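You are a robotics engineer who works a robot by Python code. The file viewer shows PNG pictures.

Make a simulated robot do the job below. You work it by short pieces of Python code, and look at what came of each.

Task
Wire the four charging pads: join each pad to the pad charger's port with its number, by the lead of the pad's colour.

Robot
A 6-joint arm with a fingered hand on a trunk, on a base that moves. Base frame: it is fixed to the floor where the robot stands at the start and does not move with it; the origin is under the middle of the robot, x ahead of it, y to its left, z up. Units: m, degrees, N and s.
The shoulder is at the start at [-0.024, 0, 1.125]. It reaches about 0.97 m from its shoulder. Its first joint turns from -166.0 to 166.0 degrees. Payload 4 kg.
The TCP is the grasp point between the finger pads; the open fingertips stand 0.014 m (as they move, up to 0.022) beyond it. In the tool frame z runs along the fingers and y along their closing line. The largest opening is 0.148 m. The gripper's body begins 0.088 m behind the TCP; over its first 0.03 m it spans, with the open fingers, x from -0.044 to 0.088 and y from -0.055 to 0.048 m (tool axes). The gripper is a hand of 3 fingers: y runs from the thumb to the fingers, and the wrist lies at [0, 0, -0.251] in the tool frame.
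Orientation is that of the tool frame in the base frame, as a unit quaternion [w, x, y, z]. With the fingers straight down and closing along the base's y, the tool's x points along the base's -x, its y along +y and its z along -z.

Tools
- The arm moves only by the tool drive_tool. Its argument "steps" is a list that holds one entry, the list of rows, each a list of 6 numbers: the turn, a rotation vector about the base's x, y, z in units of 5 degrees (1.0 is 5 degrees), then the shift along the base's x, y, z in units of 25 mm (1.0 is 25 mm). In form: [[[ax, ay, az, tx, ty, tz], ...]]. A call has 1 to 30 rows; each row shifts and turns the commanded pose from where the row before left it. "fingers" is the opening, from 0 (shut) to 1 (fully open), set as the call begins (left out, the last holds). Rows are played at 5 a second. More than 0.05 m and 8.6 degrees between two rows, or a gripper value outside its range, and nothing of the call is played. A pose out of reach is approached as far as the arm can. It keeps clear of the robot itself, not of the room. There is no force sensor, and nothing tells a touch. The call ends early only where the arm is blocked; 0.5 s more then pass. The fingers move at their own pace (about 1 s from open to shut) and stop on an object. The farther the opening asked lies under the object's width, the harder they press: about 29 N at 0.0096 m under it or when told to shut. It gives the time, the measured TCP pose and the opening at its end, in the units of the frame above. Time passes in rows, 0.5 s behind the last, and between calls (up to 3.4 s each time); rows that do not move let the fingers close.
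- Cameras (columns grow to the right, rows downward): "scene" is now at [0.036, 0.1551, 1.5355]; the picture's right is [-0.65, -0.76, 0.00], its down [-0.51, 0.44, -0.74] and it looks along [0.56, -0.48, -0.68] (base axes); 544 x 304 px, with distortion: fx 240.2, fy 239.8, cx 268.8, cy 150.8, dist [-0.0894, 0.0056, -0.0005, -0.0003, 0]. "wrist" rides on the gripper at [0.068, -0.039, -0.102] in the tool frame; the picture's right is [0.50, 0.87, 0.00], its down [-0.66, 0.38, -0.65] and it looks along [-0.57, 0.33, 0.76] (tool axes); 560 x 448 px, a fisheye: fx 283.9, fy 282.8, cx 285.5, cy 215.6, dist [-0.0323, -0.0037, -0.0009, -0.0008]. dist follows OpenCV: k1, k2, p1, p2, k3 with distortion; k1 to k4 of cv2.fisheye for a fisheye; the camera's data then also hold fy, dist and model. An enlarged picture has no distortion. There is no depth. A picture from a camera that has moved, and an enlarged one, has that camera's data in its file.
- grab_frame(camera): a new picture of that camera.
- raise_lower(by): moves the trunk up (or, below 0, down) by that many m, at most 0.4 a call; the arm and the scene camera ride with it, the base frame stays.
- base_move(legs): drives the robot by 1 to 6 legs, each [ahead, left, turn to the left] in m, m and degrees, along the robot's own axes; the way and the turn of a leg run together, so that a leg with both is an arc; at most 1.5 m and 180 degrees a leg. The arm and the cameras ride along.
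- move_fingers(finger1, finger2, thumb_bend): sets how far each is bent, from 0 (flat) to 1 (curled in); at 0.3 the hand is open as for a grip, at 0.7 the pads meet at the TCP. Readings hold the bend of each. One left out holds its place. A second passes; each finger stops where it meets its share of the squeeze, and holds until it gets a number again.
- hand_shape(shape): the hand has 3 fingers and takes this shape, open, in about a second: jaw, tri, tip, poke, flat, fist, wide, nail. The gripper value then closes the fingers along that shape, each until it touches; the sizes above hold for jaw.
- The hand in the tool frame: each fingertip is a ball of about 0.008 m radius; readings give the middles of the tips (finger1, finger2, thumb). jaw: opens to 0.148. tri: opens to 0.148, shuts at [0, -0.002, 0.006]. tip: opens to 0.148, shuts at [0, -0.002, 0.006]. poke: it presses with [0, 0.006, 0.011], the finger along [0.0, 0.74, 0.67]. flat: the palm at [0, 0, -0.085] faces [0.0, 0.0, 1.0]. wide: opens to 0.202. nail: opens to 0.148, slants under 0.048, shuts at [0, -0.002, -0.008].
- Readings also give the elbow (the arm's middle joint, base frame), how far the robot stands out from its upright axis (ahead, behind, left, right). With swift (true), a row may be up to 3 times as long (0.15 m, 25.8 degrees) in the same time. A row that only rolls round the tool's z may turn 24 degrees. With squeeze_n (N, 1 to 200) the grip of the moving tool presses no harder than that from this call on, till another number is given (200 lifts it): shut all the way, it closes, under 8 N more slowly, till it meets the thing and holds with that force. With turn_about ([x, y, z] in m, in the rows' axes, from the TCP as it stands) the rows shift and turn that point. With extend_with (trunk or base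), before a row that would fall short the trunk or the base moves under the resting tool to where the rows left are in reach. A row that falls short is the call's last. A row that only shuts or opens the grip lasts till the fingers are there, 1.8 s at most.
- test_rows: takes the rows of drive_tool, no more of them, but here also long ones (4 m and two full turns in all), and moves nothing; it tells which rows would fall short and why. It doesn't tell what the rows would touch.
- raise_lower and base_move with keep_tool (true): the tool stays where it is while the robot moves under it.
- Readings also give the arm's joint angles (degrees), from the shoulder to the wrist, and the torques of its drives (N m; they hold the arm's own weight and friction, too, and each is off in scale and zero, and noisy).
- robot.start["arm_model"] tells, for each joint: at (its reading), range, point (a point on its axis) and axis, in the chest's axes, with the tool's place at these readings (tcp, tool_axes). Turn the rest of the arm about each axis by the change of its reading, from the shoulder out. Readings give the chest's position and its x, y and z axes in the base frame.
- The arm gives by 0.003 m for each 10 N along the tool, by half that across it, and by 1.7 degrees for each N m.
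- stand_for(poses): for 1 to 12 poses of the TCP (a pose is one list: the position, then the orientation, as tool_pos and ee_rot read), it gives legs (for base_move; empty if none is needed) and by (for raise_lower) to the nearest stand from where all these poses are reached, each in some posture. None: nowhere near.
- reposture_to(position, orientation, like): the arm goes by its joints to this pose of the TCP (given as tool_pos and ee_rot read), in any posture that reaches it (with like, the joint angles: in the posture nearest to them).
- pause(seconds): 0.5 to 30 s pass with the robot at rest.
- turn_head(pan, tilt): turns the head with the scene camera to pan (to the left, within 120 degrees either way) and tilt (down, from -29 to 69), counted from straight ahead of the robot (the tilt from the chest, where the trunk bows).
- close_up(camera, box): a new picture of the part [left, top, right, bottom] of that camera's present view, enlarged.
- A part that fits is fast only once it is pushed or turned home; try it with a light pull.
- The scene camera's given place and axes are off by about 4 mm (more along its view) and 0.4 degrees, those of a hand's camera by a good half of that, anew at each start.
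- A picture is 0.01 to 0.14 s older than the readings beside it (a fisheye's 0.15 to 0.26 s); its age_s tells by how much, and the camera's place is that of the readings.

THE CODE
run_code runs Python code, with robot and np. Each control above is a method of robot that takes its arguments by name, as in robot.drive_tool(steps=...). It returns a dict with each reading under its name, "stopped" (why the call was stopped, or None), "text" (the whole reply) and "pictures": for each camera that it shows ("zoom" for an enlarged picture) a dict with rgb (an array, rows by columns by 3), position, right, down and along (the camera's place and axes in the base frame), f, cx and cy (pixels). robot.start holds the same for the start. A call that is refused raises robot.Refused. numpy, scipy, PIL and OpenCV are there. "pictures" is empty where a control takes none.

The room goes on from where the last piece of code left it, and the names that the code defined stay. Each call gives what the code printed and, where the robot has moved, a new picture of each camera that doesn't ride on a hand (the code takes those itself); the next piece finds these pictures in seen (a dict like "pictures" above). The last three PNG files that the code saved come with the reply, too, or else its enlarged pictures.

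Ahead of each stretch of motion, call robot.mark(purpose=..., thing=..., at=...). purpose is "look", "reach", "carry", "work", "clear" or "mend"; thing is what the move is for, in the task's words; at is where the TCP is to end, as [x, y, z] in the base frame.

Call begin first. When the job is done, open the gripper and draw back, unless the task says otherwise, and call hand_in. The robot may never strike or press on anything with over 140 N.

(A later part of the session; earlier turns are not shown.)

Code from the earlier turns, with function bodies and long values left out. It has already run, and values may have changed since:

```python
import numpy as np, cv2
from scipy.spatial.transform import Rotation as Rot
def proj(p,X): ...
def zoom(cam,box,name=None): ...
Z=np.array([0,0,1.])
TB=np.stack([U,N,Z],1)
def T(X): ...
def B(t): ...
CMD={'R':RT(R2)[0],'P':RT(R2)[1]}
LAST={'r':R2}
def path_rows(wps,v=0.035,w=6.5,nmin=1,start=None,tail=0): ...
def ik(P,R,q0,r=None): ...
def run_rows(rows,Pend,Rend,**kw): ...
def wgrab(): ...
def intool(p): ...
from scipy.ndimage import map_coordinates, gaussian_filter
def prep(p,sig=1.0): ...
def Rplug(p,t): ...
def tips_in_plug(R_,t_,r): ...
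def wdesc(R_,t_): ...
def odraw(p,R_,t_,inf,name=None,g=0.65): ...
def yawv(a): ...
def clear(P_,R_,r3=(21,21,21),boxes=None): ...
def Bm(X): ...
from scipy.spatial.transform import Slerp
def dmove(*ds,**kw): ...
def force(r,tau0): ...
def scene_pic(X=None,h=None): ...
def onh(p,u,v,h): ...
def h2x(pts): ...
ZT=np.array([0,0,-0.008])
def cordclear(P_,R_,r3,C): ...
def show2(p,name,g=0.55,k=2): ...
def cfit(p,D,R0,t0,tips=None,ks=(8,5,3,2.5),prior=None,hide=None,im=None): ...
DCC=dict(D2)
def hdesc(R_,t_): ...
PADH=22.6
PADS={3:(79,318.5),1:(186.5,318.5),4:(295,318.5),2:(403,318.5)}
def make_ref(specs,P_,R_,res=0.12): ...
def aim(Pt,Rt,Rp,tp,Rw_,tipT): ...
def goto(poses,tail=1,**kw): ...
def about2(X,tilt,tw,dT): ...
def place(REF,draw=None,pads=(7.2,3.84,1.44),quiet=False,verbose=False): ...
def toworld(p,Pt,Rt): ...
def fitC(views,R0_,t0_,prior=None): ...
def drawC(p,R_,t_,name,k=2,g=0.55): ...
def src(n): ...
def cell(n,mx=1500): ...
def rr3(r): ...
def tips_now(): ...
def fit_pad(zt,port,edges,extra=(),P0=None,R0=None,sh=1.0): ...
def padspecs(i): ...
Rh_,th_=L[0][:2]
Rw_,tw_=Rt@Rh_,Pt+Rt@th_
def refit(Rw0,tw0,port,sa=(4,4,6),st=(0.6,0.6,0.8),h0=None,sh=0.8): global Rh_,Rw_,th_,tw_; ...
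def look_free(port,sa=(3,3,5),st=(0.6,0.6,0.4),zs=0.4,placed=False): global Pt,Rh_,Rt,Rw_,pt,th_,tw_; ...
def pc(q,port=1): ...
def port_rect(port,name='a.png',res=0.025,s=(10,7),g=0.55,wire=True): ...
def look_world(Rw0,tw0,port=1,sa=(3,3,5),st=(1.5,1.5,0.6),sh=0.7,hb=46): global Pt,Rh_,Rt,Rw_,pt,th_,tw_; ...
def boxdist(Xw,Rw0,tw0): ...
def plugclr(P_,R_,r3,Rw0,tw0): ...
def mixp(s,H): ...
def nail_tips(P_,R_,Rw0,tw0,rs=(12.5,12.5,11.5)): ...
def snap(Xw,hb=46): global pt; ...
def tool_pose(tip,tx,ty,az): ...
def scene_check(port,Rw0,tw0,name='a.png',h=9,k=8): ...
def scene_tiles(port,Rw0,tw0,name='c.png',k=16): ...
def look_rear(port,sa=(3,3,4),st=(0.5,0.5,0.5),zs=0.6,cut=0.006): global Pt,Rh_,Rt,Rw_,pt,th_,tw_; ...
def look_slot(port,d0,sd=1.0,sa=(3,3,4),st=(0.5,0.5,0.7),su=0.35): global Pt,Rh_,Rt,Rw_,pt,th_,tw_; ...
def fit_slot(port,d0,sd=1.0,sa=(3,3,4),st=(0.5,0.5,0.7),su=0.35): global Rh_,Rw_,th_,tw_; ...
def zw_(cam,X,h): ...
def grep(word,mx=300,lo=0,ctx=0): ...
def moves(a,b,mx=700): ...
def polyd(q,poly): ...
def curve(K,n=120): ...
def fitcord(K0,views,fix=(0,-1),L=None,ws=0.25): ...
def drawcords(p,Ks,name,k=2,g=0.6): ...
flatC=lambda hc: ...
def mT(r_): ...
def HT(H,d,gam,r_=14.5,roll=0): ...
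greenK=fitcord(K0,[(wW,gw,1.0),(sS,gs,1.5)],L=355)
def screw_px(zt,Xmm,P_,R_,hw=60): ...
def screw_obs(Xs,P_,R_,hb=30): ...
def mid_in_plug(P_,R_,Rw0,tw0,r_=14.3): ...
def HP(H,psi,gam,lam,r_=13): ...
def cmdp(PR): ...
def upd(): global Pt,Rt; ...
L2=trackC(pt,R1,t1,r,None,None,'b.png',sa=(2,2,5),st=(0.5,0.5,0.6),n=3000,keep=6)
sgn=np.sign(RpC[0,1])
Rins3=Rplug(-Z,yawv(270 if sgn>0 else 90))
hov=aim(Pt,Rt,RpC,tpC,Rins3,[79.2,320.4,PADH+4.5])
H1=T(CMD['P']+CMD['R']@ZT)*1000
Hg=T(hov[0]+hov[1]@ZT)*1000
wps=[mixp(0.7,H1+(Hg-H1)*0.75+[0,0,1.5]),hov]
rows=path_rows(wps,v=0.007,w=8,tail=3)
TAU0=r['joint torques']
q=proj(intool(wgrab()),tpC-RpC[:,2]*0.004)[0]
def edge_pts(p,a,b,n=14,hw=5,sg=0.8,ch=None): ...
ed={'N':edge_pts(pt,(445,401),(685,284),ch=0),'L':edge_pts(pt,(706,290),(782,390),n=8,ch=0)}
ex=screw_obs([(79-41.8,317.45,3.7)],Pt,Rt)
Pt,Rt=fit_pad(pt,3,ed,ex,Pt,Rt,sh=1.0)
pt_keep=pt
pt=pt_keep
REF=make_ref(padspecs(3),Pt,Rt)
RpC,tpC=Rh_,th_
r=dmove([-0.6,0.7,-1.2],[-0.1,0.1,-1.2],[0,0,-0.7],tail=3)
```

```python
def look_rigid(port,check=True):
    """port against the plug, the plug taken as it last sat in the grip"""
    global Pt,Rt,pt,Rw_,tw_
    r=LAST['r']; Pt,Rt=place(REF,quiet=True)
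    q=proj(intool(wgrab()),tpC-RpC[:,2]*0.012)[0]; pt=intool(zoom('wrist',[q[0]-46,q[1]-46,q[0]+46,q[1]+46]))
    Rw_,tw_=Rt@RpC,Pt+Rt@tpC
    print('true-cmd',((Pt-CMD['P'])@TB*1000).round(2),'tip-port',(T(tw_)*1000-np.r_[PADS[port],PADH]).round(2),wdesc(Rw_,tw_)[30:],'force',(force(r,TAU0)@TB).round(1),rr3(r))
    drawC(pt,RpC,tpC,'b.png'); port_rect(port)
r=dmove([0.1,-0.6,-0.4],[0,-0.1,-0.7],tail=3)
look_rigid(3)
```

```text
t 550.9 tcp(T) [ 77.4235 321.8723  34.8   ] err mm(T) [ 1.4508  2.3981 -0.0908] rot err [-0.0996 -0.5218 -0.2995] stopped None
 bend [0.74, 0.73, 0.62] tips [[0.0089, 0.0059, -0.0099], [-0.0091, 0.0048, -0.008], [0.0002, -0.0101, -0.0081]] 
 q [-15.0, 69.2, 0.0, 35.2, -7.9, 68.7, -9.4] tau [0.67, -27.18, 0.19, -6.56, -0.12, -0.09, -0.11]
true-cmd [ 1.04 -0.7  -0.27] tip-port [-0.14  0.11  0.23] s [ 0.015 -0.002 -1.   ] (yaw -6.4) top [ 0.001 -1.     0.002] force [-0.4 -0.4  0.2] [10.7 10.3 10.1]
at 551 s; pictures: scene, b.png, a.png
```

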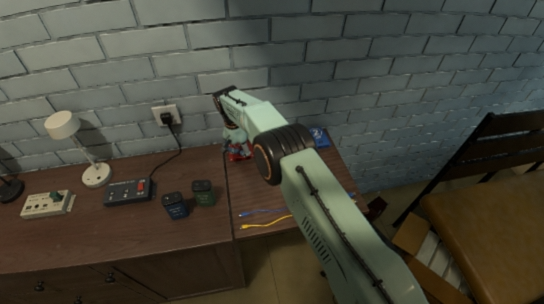

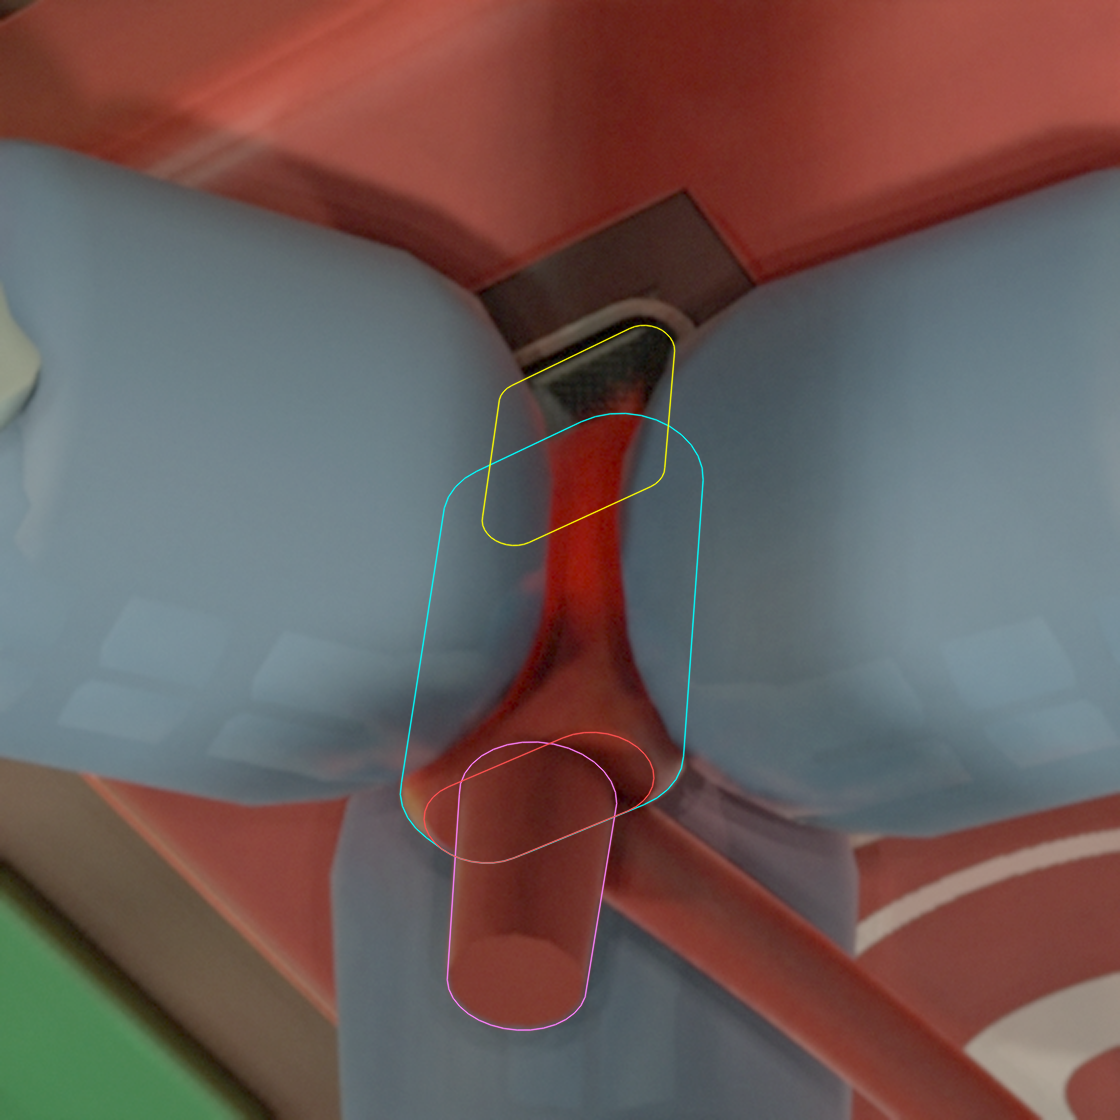

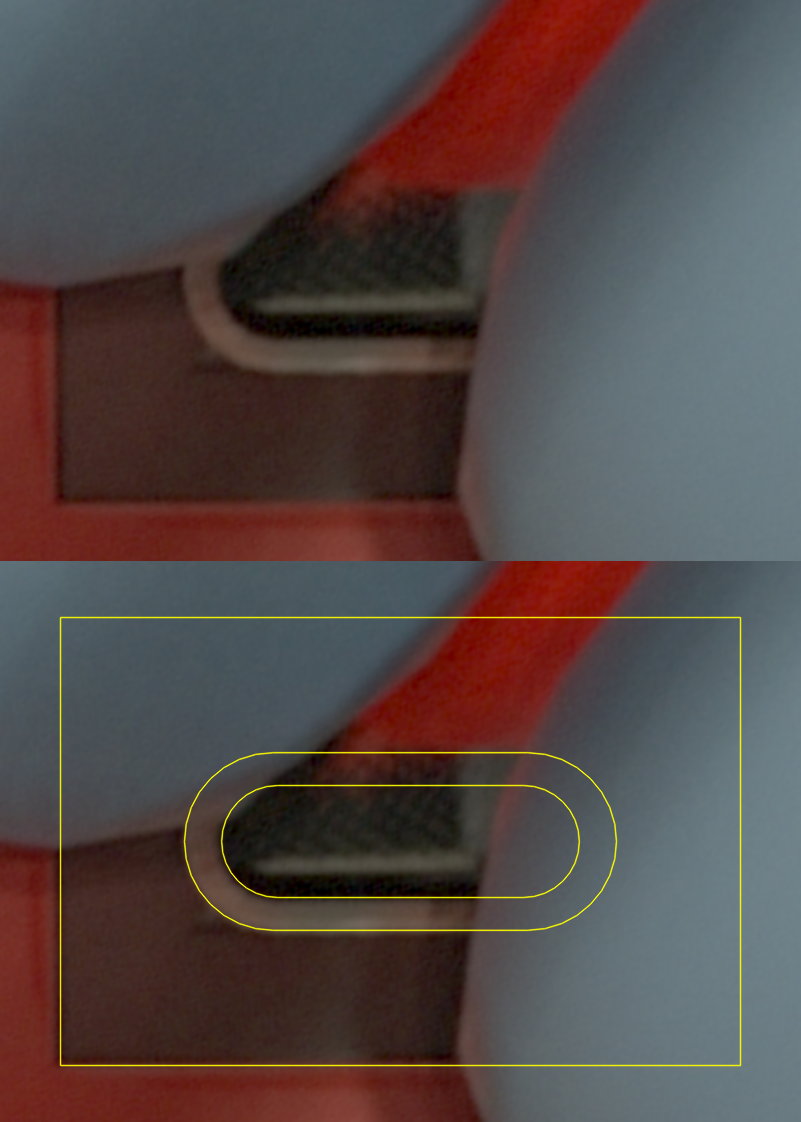

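```python
r=dmove([0.1,-0.15,-1.0],[0,0,-1.3],[0,0.1,-1.4],[0,0.15,-1.4],tail=3,squeeze_n=14)
look_rigid(3)
```

```text
t 552.4 tcp(T) [ 77.0569 322.3876  31.7   ] err mm(T) [0.9841 2.8134 1.9092] rot err [-0.0521 -0.4118 -0.384 ] stopped None
 bend [0.74, 0.73, 0.62] tips [[0.0077, 0.0057, -0.0101], [-0.0091, 0.0048, -0.008], [0.0002, -0.0101, -0.0081]] 
 q [-15.0, 69.5, 0.0, 35.0, -7.9, 68.5, -9.4] tau [-0.18, -22.65, 0.6, -4.91, 0.2, -0.49, -0.11]
true-cmd [ 1.29 -0.47  2.83] tip-port [ 0.19  0.45 -1.78] s [ 0.014 -0.002 -1.   ] (yaw -7.4) top [ 0.001 -1.     0.002] force [0.3 1.3 6.8] [ 9.6 10.3 10.1]
at 552 s; pictures: scene, b.png, a.png
```

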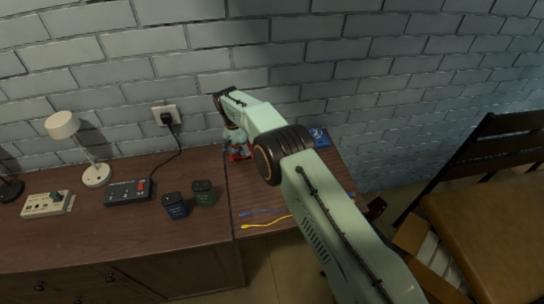

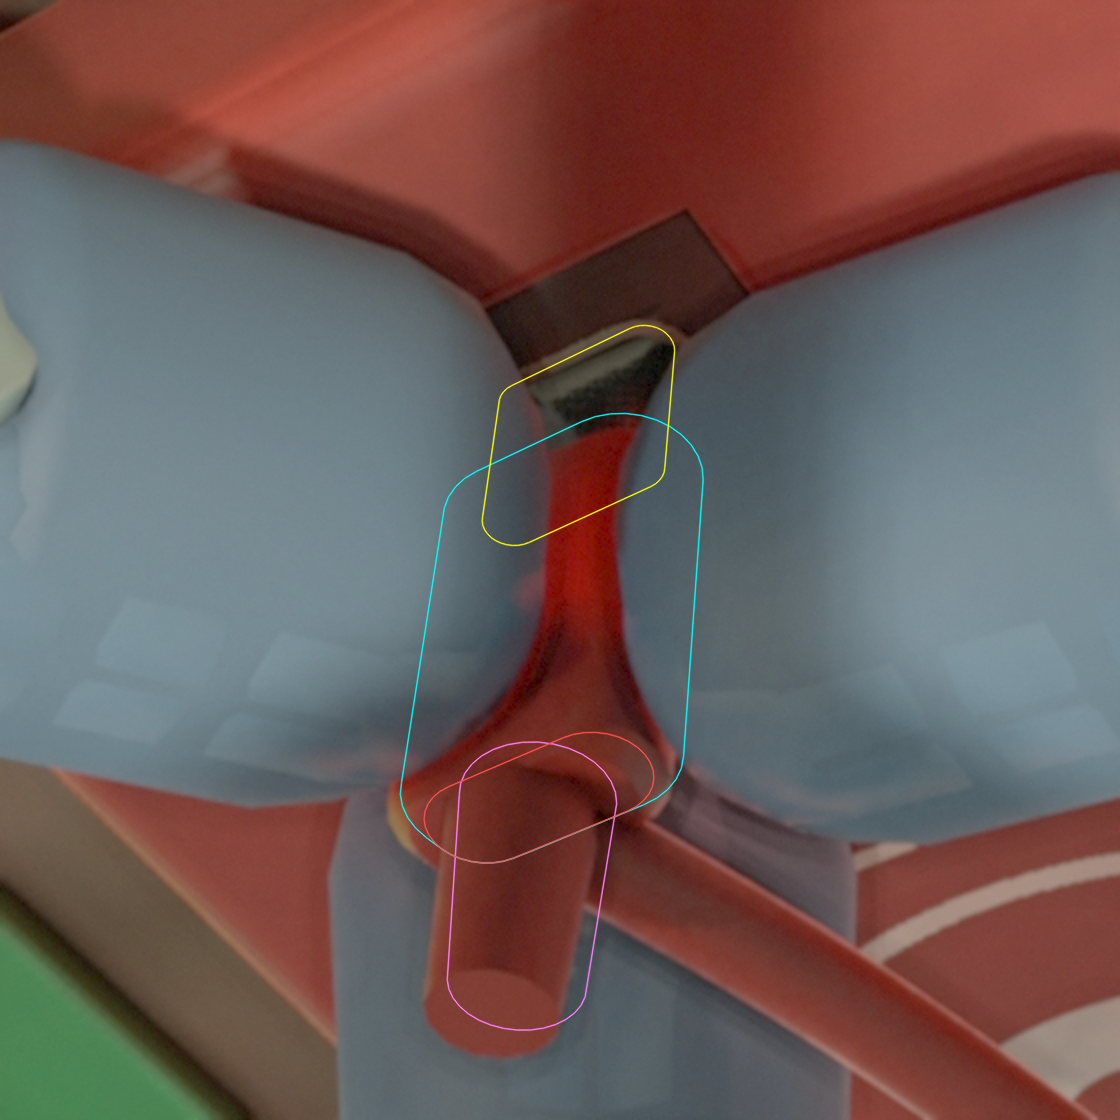

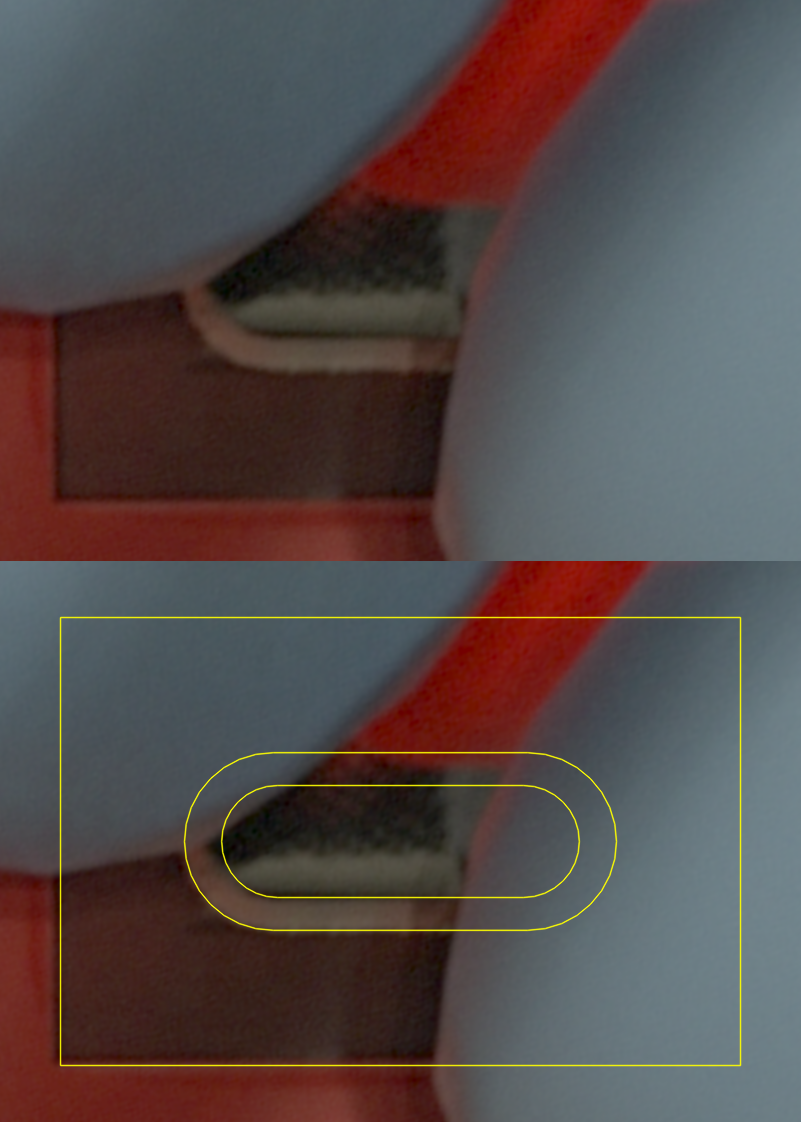

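```python
def inslot(port,sg=0.15):
    def pr(R_,t_):
        X=T(Pt+Rt@t_)*1000-np.r_[PADS[port],PADH]; a=(Rt@R_[:,2])@TB; X0=X+a*(-X[2]/a[2])
        return [X0[0]/(sg*2),X0[1]/sg]
    return pr
obw={'body':[(388,815),(400,845),(432,868),(670,790),(655,818),(550,447),(590,433),(628,428)],'rel':[(440,860),(428,970),(595,840),(570,960)],'end':[(424,1003),(490,968),(562,1015),(500,1057),(445,1040),(545,1045)]}
R1,t1,s=fitC([(pt,obw,2.0)],RpC,tpC); print('free ',wdesc(Rt@R1,Pt+Rt@t1),s.sd.round(2),round(s.cost,1))
R1,t1,s=fitC([(pt,obw,2.0)],RpC,tpC,prior=inslot(3)); print('slot ',wdesc(Rt@R1,Pt+Rt@t1),s.sd.round(2),round(s.cost,1))
def refine_top(R1,t1,port=None):
    y0=proj(pt,t1-R1[:,2]*0.0075)[0,1]-28
    o_=cfit(pt,DCC,R1,t1,LAST['r']['fingertips'],ks=(4,2.5,2.5),prior=inslot(port) if port else None,hide=lambda q:q[:,1]<y0,im=prep(pt)); odraw(pt,*o_,'b.png')
    print(hdesc(o_[0],o_[1]),'\n',wdesc(Rt@o_[0],Pt+Rt@o_[1]),tips_in_plug(o_[0],o_[1],LAST['r']).round(1).tolist()); return o_[0],o_[1]
Rh_,th_=refine_top(R1,t1,3)
zs=scene_pic(Bm([85,312,32])[0],10); drawC(zs,Rt@Rh_,Pt+Rt@th_,'a.png')
```

```text
free  tip [ 78.83 318.91  21.33] axis [-0.034 -0.016 -0.999] (yaw -154.6) top [-0.044 -0.999  0.018] [0.59 0.31 0.98 0.99 0.95 3.58] 1.4
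slot  tip [ 78.87 318.53  21.58] axis [-0.026 -0.021 -0.999] (yaw -141.9) top [-0.107 -0.994  0.023] [0.22 0.17 0.41 0.83 0.75 3.74] 2.0
tool tip [ 0.1  -0.84 11.39] axis tilt x 8.11 y 1.04 normal az -56.9 
 tip [ 78.75 318.54  21.3 ] axis [-0.039 -0.029 -0.999] (yaw -142.9) top [-0.105 -0.994  0.033] [[-12.6, 0.0, -20.1], [2.0, -8.5, -20.4], [2.5, 9.0, -19.4]]
at 552 s; pictures: b.png, a.png
```

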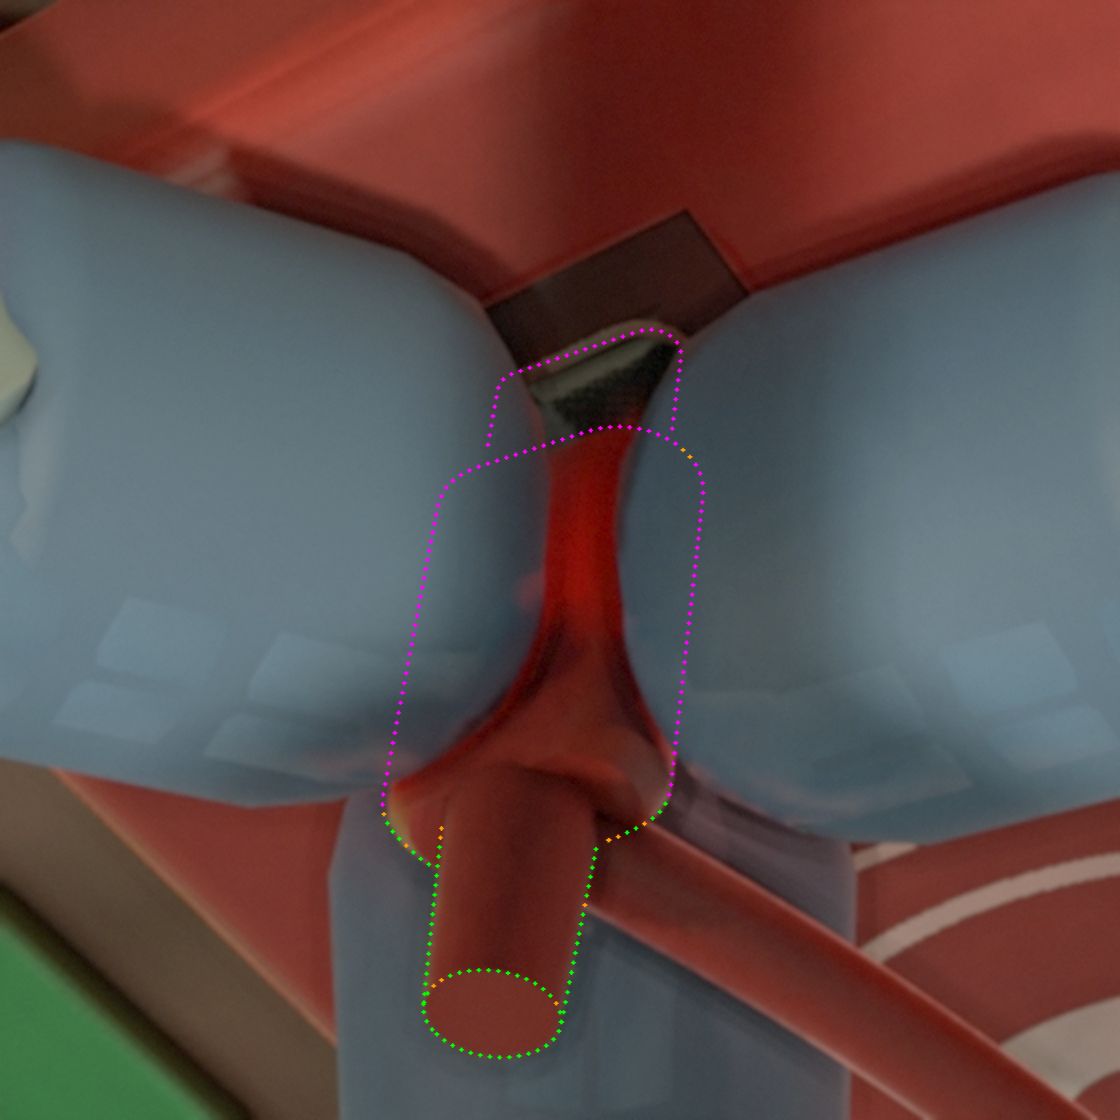

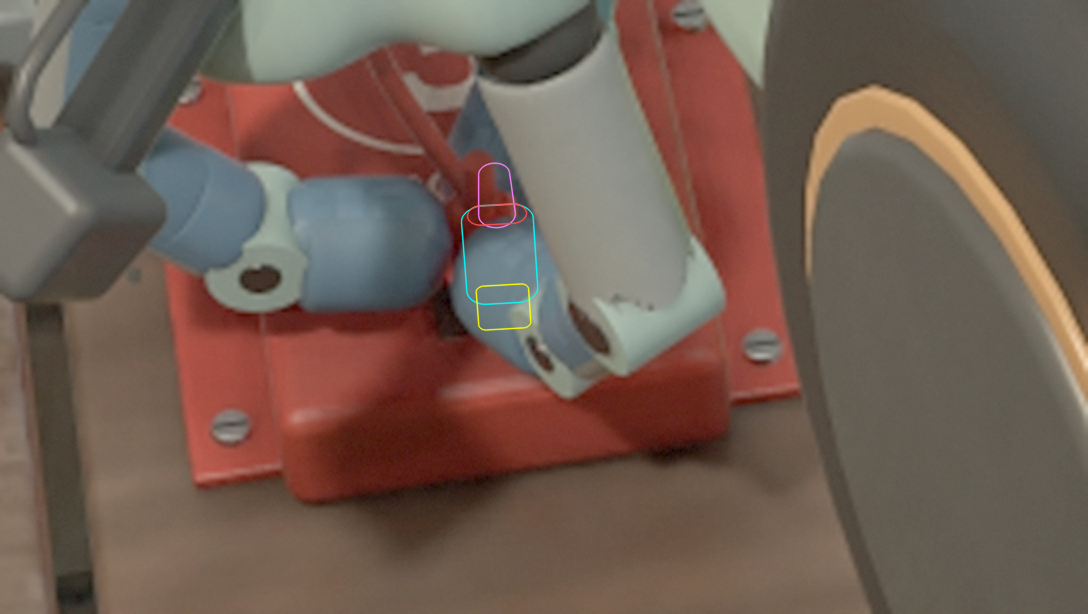

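```python
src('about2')
RpC,tpC=Rh_,th_
X=Pt+Rt@(tpC-RpC[:,2]*0.02)
r=goto([about2(X,(0,0),1.6,[-0.3,-0.2,0]),about2(X,(0,0),3.2,[-0.6,-0.4,-0.3]),about2(X,(0,0),4.4,[-0.8,-0.5,-1.0]),about2(X,(0,0),4.8,[-0.9,-0.45,-2.0])],tail=3)
look_rigid(3)
```

```text
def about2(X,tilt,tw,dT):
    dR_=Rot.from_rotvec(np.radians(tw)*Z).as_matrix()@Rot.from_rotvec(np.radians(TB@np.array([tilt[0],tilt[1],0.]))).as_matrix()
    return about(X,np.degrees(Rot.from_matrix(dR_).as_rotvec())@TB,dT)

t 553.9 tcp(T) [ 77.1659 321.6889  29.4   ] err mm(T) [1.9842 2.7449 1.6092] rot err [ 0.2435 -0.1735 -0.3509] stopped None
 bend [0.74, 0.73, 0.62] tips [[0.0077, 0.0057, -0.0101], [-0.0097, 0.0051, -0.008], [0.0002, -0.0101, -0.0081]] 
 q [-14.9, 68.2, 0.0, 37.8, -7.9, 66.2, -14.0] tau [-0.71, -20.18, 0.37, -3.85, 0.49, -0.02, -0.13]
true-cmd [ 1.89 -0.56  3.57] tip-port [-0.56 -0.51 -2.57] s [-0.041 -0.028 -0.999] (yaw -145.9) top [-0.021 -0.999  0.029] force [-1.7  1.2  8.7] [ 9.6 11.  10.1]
at 554 s; pictures: scene, b.png, a.png
```

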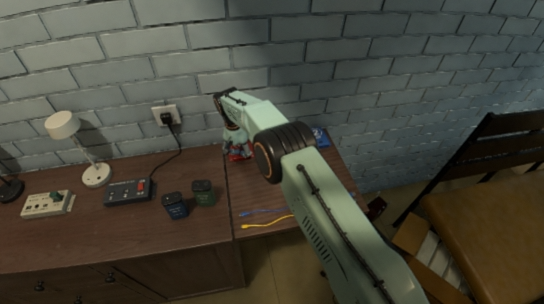

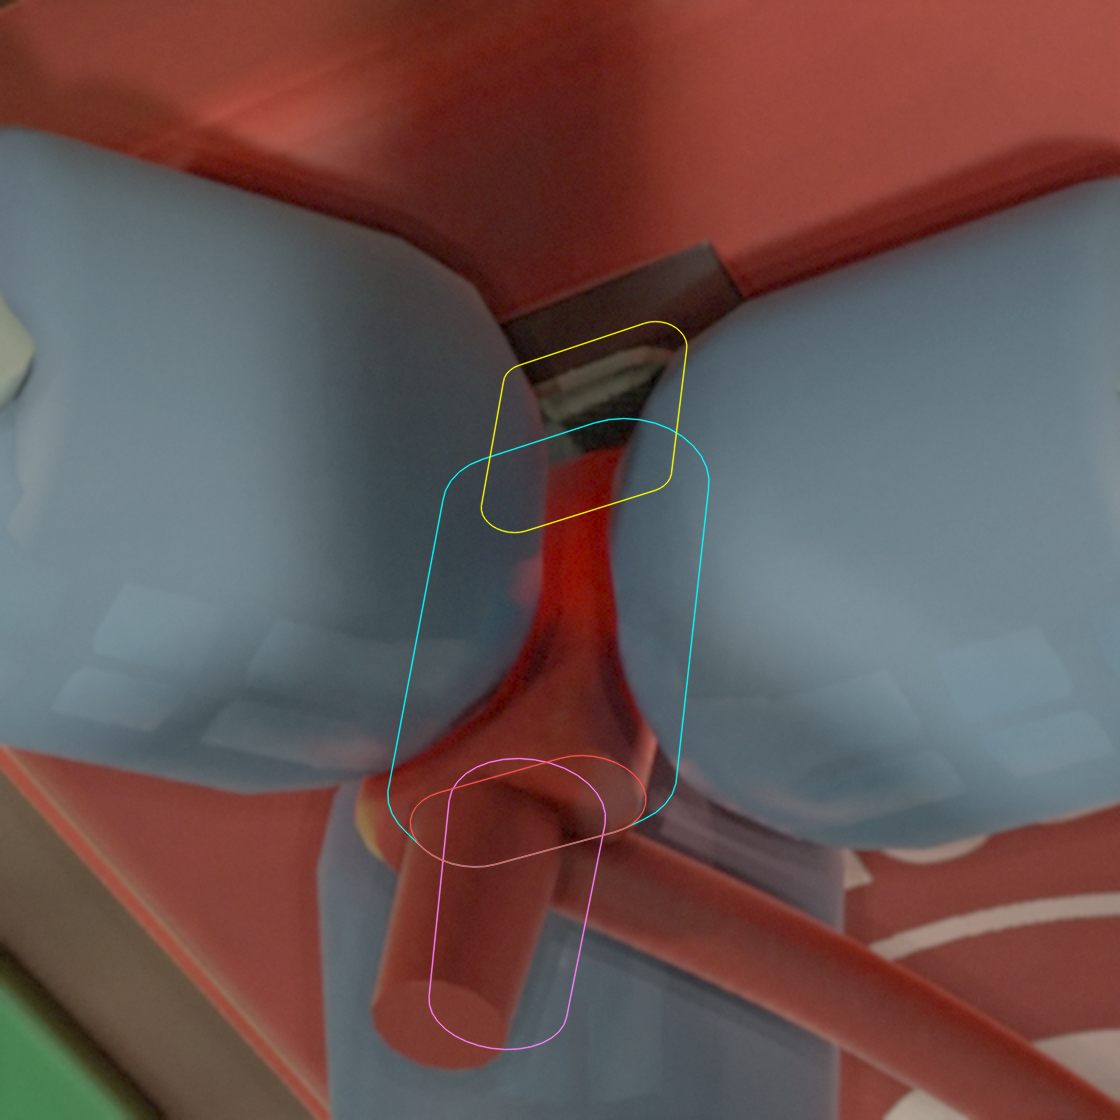

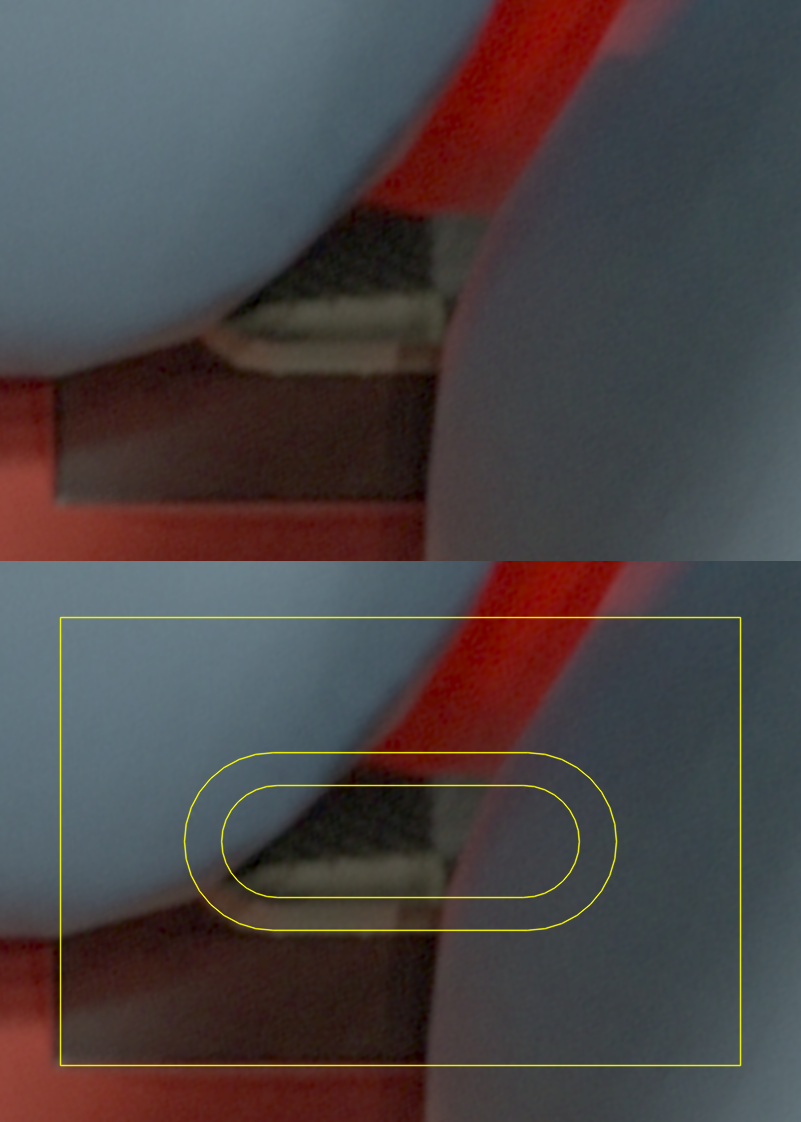

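```python
obw={'body':[(356,810),(368,845),(393,868),(654,750),(645,800),(553,465),(585,453),(618,447)],'rel':[(400,870),(380,970),(555,880),(520,985)],'end':[(373,1012),(430,980),(505,1030),(450,1070),(395,1050),(495,1058)]}
R1,t1,s=fitC([(pt,obw,2.0)],RpC,tpC); print('free ',wdesc(Rt@R1,Pt+Rt@t1),s.sd.round(2),round(s.cost,1))
R1,t1,s=fitC([(pt,obw,2.0)],RpC,tpC,prior=inslot(3)); print('slot ',wdesc(Rt@R1,Pt+Rt@t1),s.sd.round(2),round(s.cost,1))
Rh_,th_=refine_top(R1,t1,3)
show2(wgrab(),'a.png',0.7,2)
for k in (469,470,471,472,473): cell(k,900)
```

```text
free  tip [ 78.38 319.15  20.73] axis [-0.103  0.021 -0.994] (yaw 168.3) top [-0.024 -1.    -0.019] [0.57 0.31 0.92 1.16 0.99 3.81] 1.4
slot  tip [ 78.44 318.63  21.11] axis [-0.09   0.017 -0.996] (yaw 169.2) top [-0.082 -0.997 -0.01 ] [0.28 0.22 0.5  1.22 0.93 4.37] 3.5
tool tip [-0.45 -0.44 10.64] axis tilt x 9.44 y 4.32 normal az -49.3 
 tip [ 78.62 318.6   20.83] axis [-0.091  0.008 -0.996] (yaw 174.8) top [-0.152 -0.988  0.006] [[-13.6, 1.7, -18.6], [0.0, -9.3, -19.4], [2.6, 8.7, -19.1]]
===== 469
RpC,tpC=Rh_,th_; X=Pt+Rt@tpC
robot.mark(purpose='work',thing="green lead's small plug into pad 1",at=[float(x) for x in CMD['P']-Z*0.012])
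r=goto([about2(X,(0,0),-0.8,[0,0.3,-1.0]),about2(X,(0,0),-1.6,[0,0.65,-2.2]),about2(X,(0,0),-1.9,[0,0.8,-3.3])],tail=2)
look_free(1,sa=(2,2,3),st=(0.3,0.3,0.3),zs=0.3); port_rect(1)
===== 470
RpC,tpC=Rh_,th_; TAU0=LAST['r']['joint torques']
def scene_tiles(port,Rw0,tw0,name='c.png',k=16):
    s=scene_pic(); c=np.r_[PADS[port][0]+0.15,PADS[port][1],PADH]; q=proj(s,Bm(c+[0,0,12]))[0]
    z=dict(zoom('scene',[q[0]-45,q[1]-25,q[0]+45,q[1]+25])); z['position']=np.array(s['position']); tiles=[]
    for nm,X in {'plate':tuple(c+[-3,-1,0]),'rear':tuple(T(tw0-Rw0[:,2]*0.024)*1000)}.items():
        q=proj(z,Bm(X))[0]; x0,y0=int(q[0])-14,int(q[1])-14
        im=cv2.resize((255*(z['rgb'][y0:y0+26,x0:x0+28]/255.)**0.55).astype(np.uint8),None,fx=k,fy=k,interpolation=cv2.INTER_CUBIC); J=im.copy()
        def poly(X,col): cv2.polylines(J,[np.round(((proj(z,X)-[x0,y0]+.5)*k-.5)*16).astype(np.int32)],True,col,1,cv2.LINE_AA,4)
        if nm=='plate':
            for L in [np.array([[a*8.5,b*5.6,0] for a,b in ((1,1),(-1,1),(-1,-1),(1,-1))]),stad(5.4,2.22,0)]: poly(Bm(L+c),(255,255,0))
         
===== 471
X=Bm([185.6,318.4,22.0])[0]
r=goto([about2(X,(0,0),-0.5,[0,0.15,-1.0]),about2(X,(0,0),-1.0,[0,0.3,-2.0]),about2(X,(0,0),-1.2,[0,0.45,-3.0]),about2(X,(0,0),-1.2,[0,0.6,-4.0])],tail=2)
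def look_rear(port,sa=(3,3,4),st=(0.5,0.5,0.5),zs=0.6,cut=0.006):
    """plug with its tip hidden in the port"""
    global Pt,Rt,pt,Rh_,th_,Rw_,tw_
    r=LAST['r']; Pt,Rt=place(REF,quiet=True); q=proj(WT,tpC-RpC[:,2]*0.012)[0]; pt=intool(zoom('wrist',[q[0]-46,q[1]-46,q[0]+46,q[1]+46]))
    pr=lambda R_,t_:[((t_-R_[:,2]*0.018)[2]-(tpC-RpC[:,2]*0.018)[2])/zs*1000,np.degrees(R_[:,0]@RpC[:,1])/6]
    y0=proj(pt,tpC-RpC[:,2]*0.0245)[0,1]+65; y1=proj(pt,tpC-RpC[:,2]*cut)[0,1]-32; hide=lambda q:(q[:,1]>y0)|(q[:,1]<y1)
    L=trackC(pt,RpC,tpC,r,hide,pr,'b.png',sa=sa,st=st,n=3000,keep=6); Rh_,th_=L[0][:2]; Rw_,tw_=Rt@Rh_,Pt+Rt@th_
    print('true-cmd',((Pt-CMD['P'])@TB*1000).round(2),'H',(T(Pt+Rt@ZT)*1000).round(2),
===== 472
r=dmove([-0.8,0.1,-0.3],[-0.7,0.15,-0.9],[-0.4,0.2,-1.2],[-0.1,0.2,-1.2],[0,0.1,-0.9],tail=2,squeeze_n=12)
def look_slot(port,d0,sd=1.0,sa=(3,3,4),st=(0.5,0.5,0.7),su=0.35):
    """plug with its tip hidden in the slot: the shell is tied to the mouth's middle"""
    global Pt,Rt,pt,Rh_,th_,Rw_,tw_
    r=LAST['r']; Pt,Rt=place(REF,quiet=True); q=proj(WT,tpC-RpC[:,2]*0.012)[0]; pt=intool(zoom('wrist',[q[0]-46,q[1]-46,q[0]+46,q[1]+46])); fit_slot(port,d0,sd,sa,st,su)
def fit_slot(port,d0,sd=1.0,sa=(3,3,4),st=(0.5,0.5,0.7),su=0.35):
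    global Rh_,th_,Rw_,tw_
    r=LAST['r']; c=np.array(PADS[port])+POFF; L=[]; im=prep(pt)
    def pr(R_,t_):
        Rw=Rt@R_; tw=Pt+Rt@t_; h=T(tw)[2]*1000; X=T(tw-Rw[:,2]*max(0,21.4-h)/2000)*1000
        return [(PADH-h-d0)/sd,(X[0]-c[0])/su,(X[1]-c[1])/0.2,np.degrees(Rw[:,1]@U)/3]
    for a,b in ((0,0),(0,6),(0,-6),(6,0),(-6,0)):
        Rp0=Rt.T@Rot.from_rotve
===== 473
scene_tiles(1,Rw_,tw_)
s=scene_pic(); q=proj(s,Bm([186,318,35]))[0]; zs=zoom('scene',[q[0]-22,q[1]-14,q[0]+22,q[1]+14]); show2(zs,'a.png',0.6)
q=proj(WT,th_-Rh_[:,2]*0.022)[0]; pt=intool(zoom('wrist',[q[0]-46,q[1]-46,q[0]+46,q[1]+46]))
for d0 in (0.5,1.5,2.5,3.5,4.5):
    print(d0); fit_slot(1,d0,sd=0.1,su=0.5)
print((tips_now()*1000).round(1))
at 554 s; pictures: b.png, a.png
```

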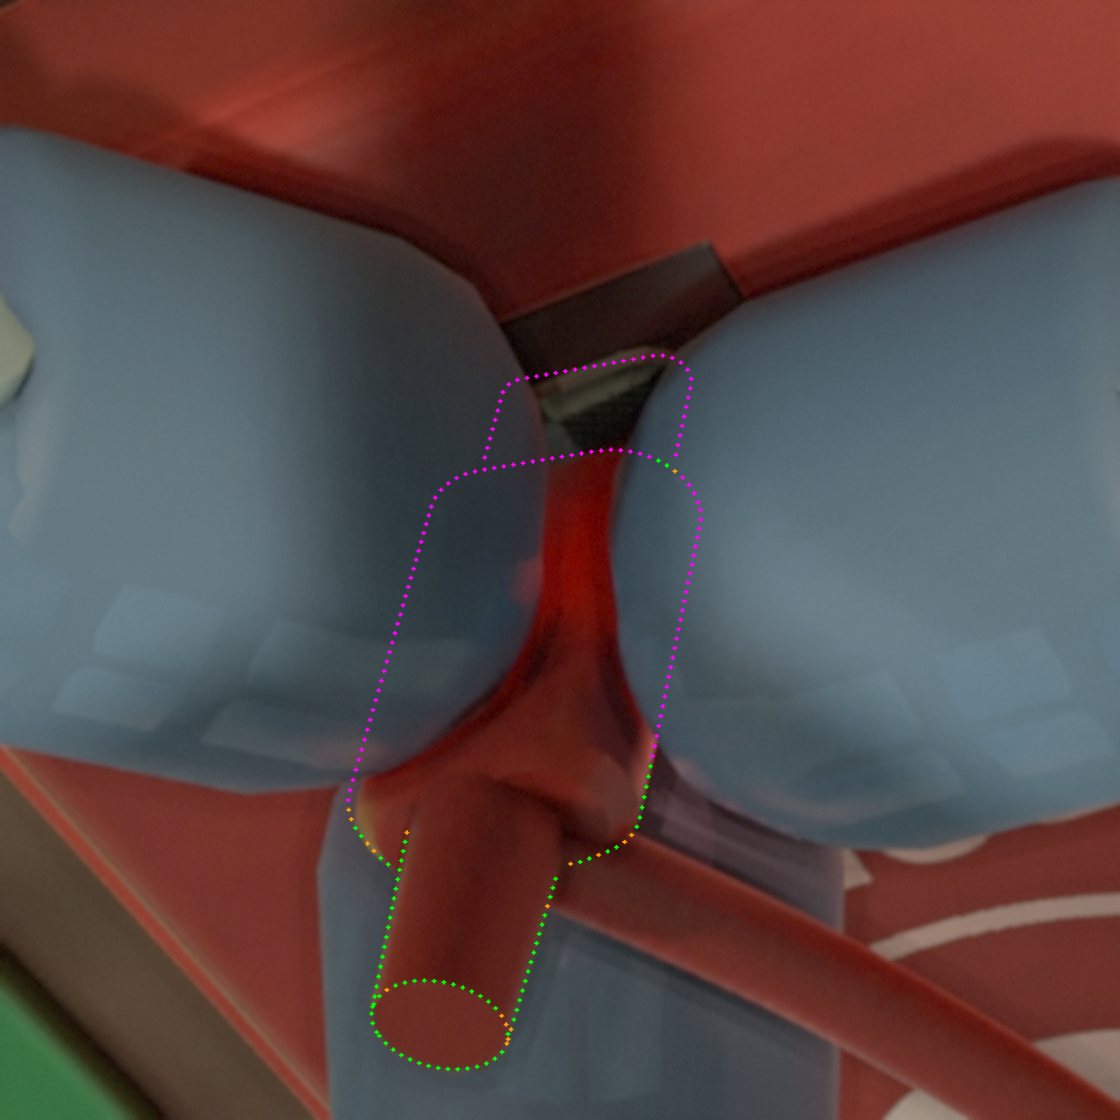

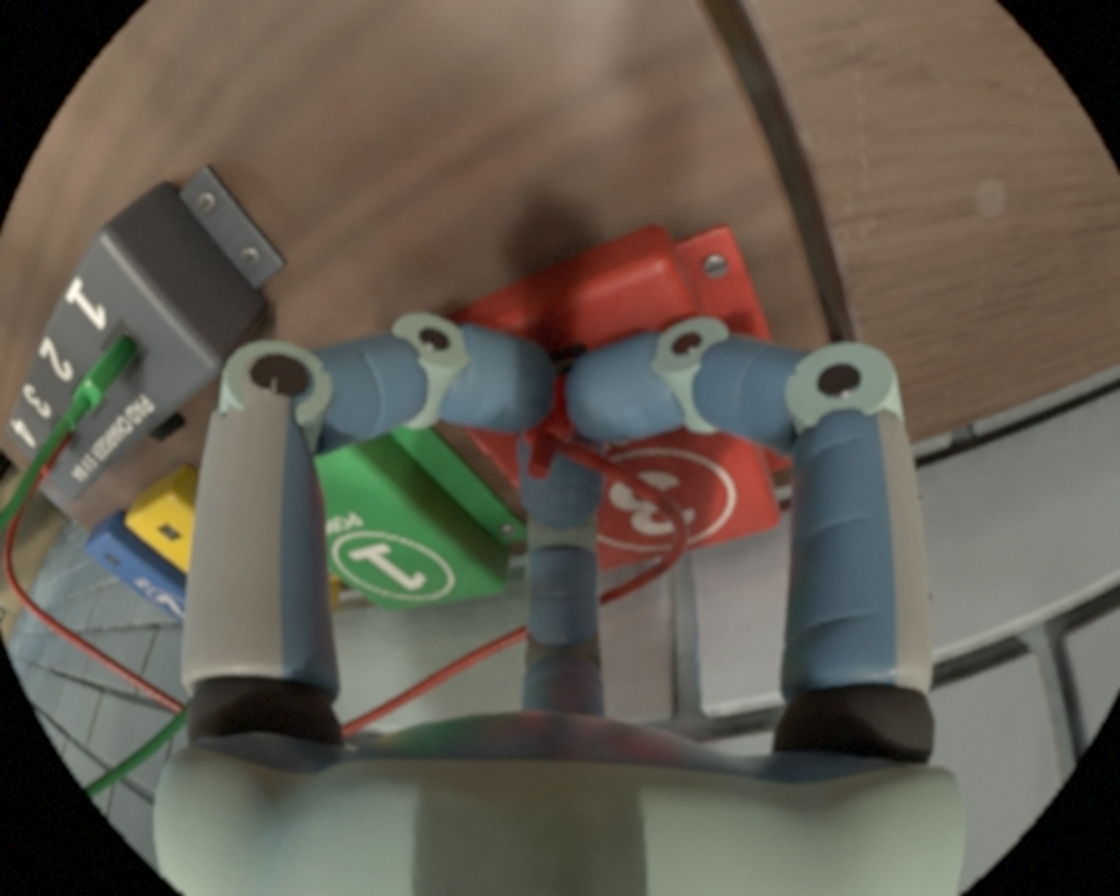

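```python
RpC,tpC=Rh_,th_
X=Pt+Rt@(tpC-RpC[:,2]*0.02)
r=goto([about2(X,(0,0),0.8,[-0.9,0.1,0.2]),about2(X,(0,0),1.6,[-1.8,0.2,0.2]),about2(X,(0,0),2.2,[-2.5,0.3,-0.2]),about2(X,(0,0),2.5,[-2.9,0.4,-0.9])],tail=3)
look_rigid(3)
```

```text
t 555.8 tcp(T) [ 73.2822 320.7107  27.3   ] err mm(T) [0.9955 1.5137 0.4092] rot err [ 0.3284 -0.0282 -0.3905] stopped None
 bend [0.76, 0.73, 0.62] tips [[0.0055, 0.0046, -0.0112], [-0.009, 0.0064, -0.0082], [0.0002, -0.0101, -0.0081]] 
 q [-15.2, 68.4, 0.0, 38.0, -7.9, 65.6, -16.1] tau [-0.07, -24.13, 0.73, -5.9, 0.07, -0.52, -0.1]
true-cmd [ 1.12 -0.98 -0.43] tip-port [-4.09  0.01 -6.68] s [-0.095  0.007 -0.995] (yaw 176.0) top [-0.112 -0.994  0.004] force [0.6 1.2 4.4] [ 7.2 11.  10.1]
at 556 s; pictures: scene, b.png, a.png
```

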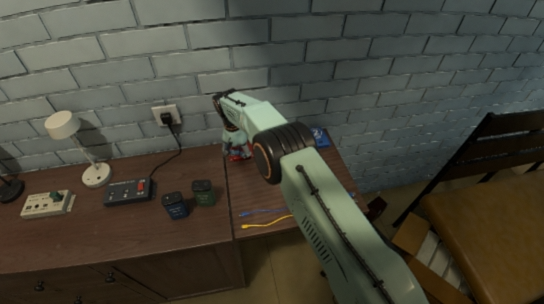

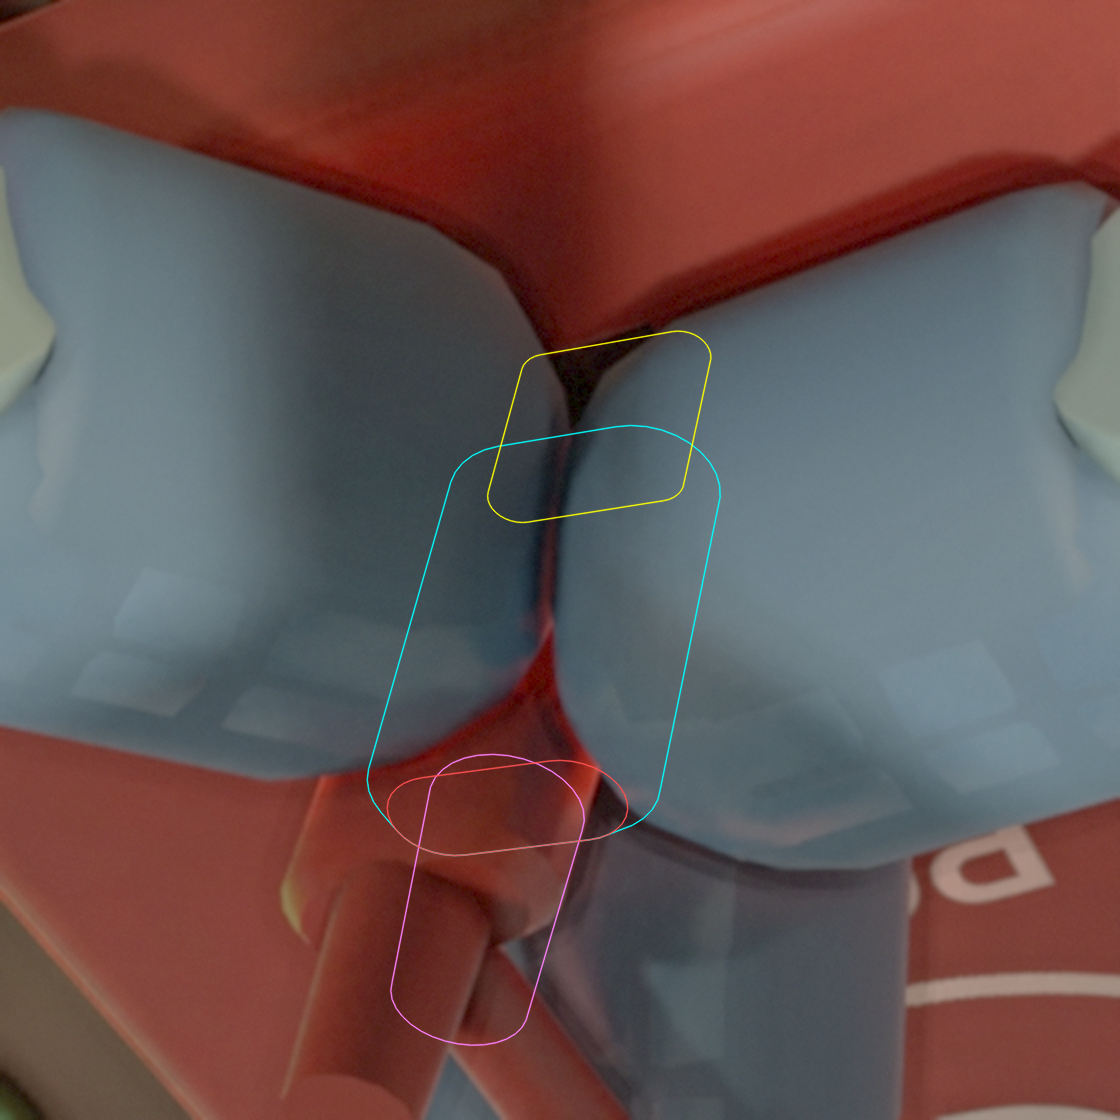

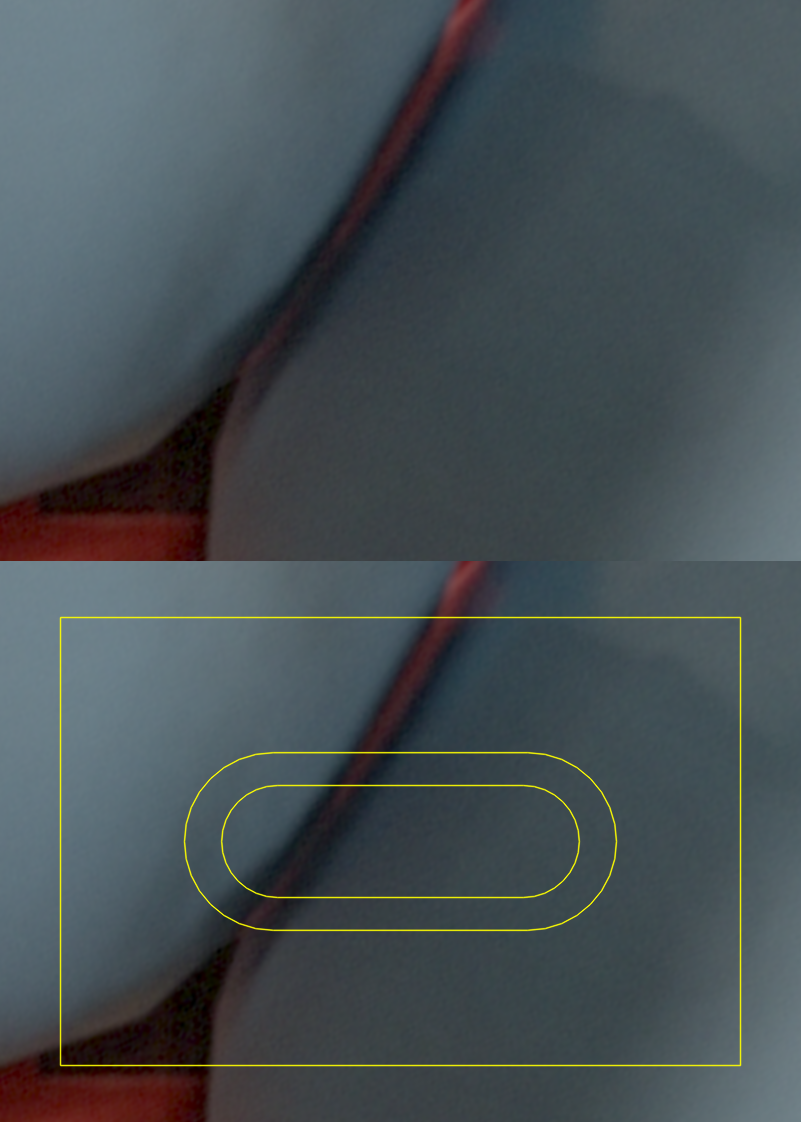

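```python
q=proj(intool(wgrab()),tpC-RpC[:,2]*0.022)[0]; pt=intool(zoom('wrist',[q[0]-50,q[1]-42,q[0]+42,q[1]+50])); show2(pt,'b.png',0.6,2)
zs=scene_pic(Bm([85,312,32])[0],10); show2(zs,'a.png',0.6,2)
print((tips_now()*1000).round(1),(T(Pt+Rt@ZT)*1000).round(1))
```

```text
[[  4.1   3.7  -9.8]
 [ -9.9   6.5  -6.9]
 [ -1.9 -10.3  -7.9]] [ 72.7 317.9  34.4]
at 556 s; pictures: scene, b.png, a.png
```

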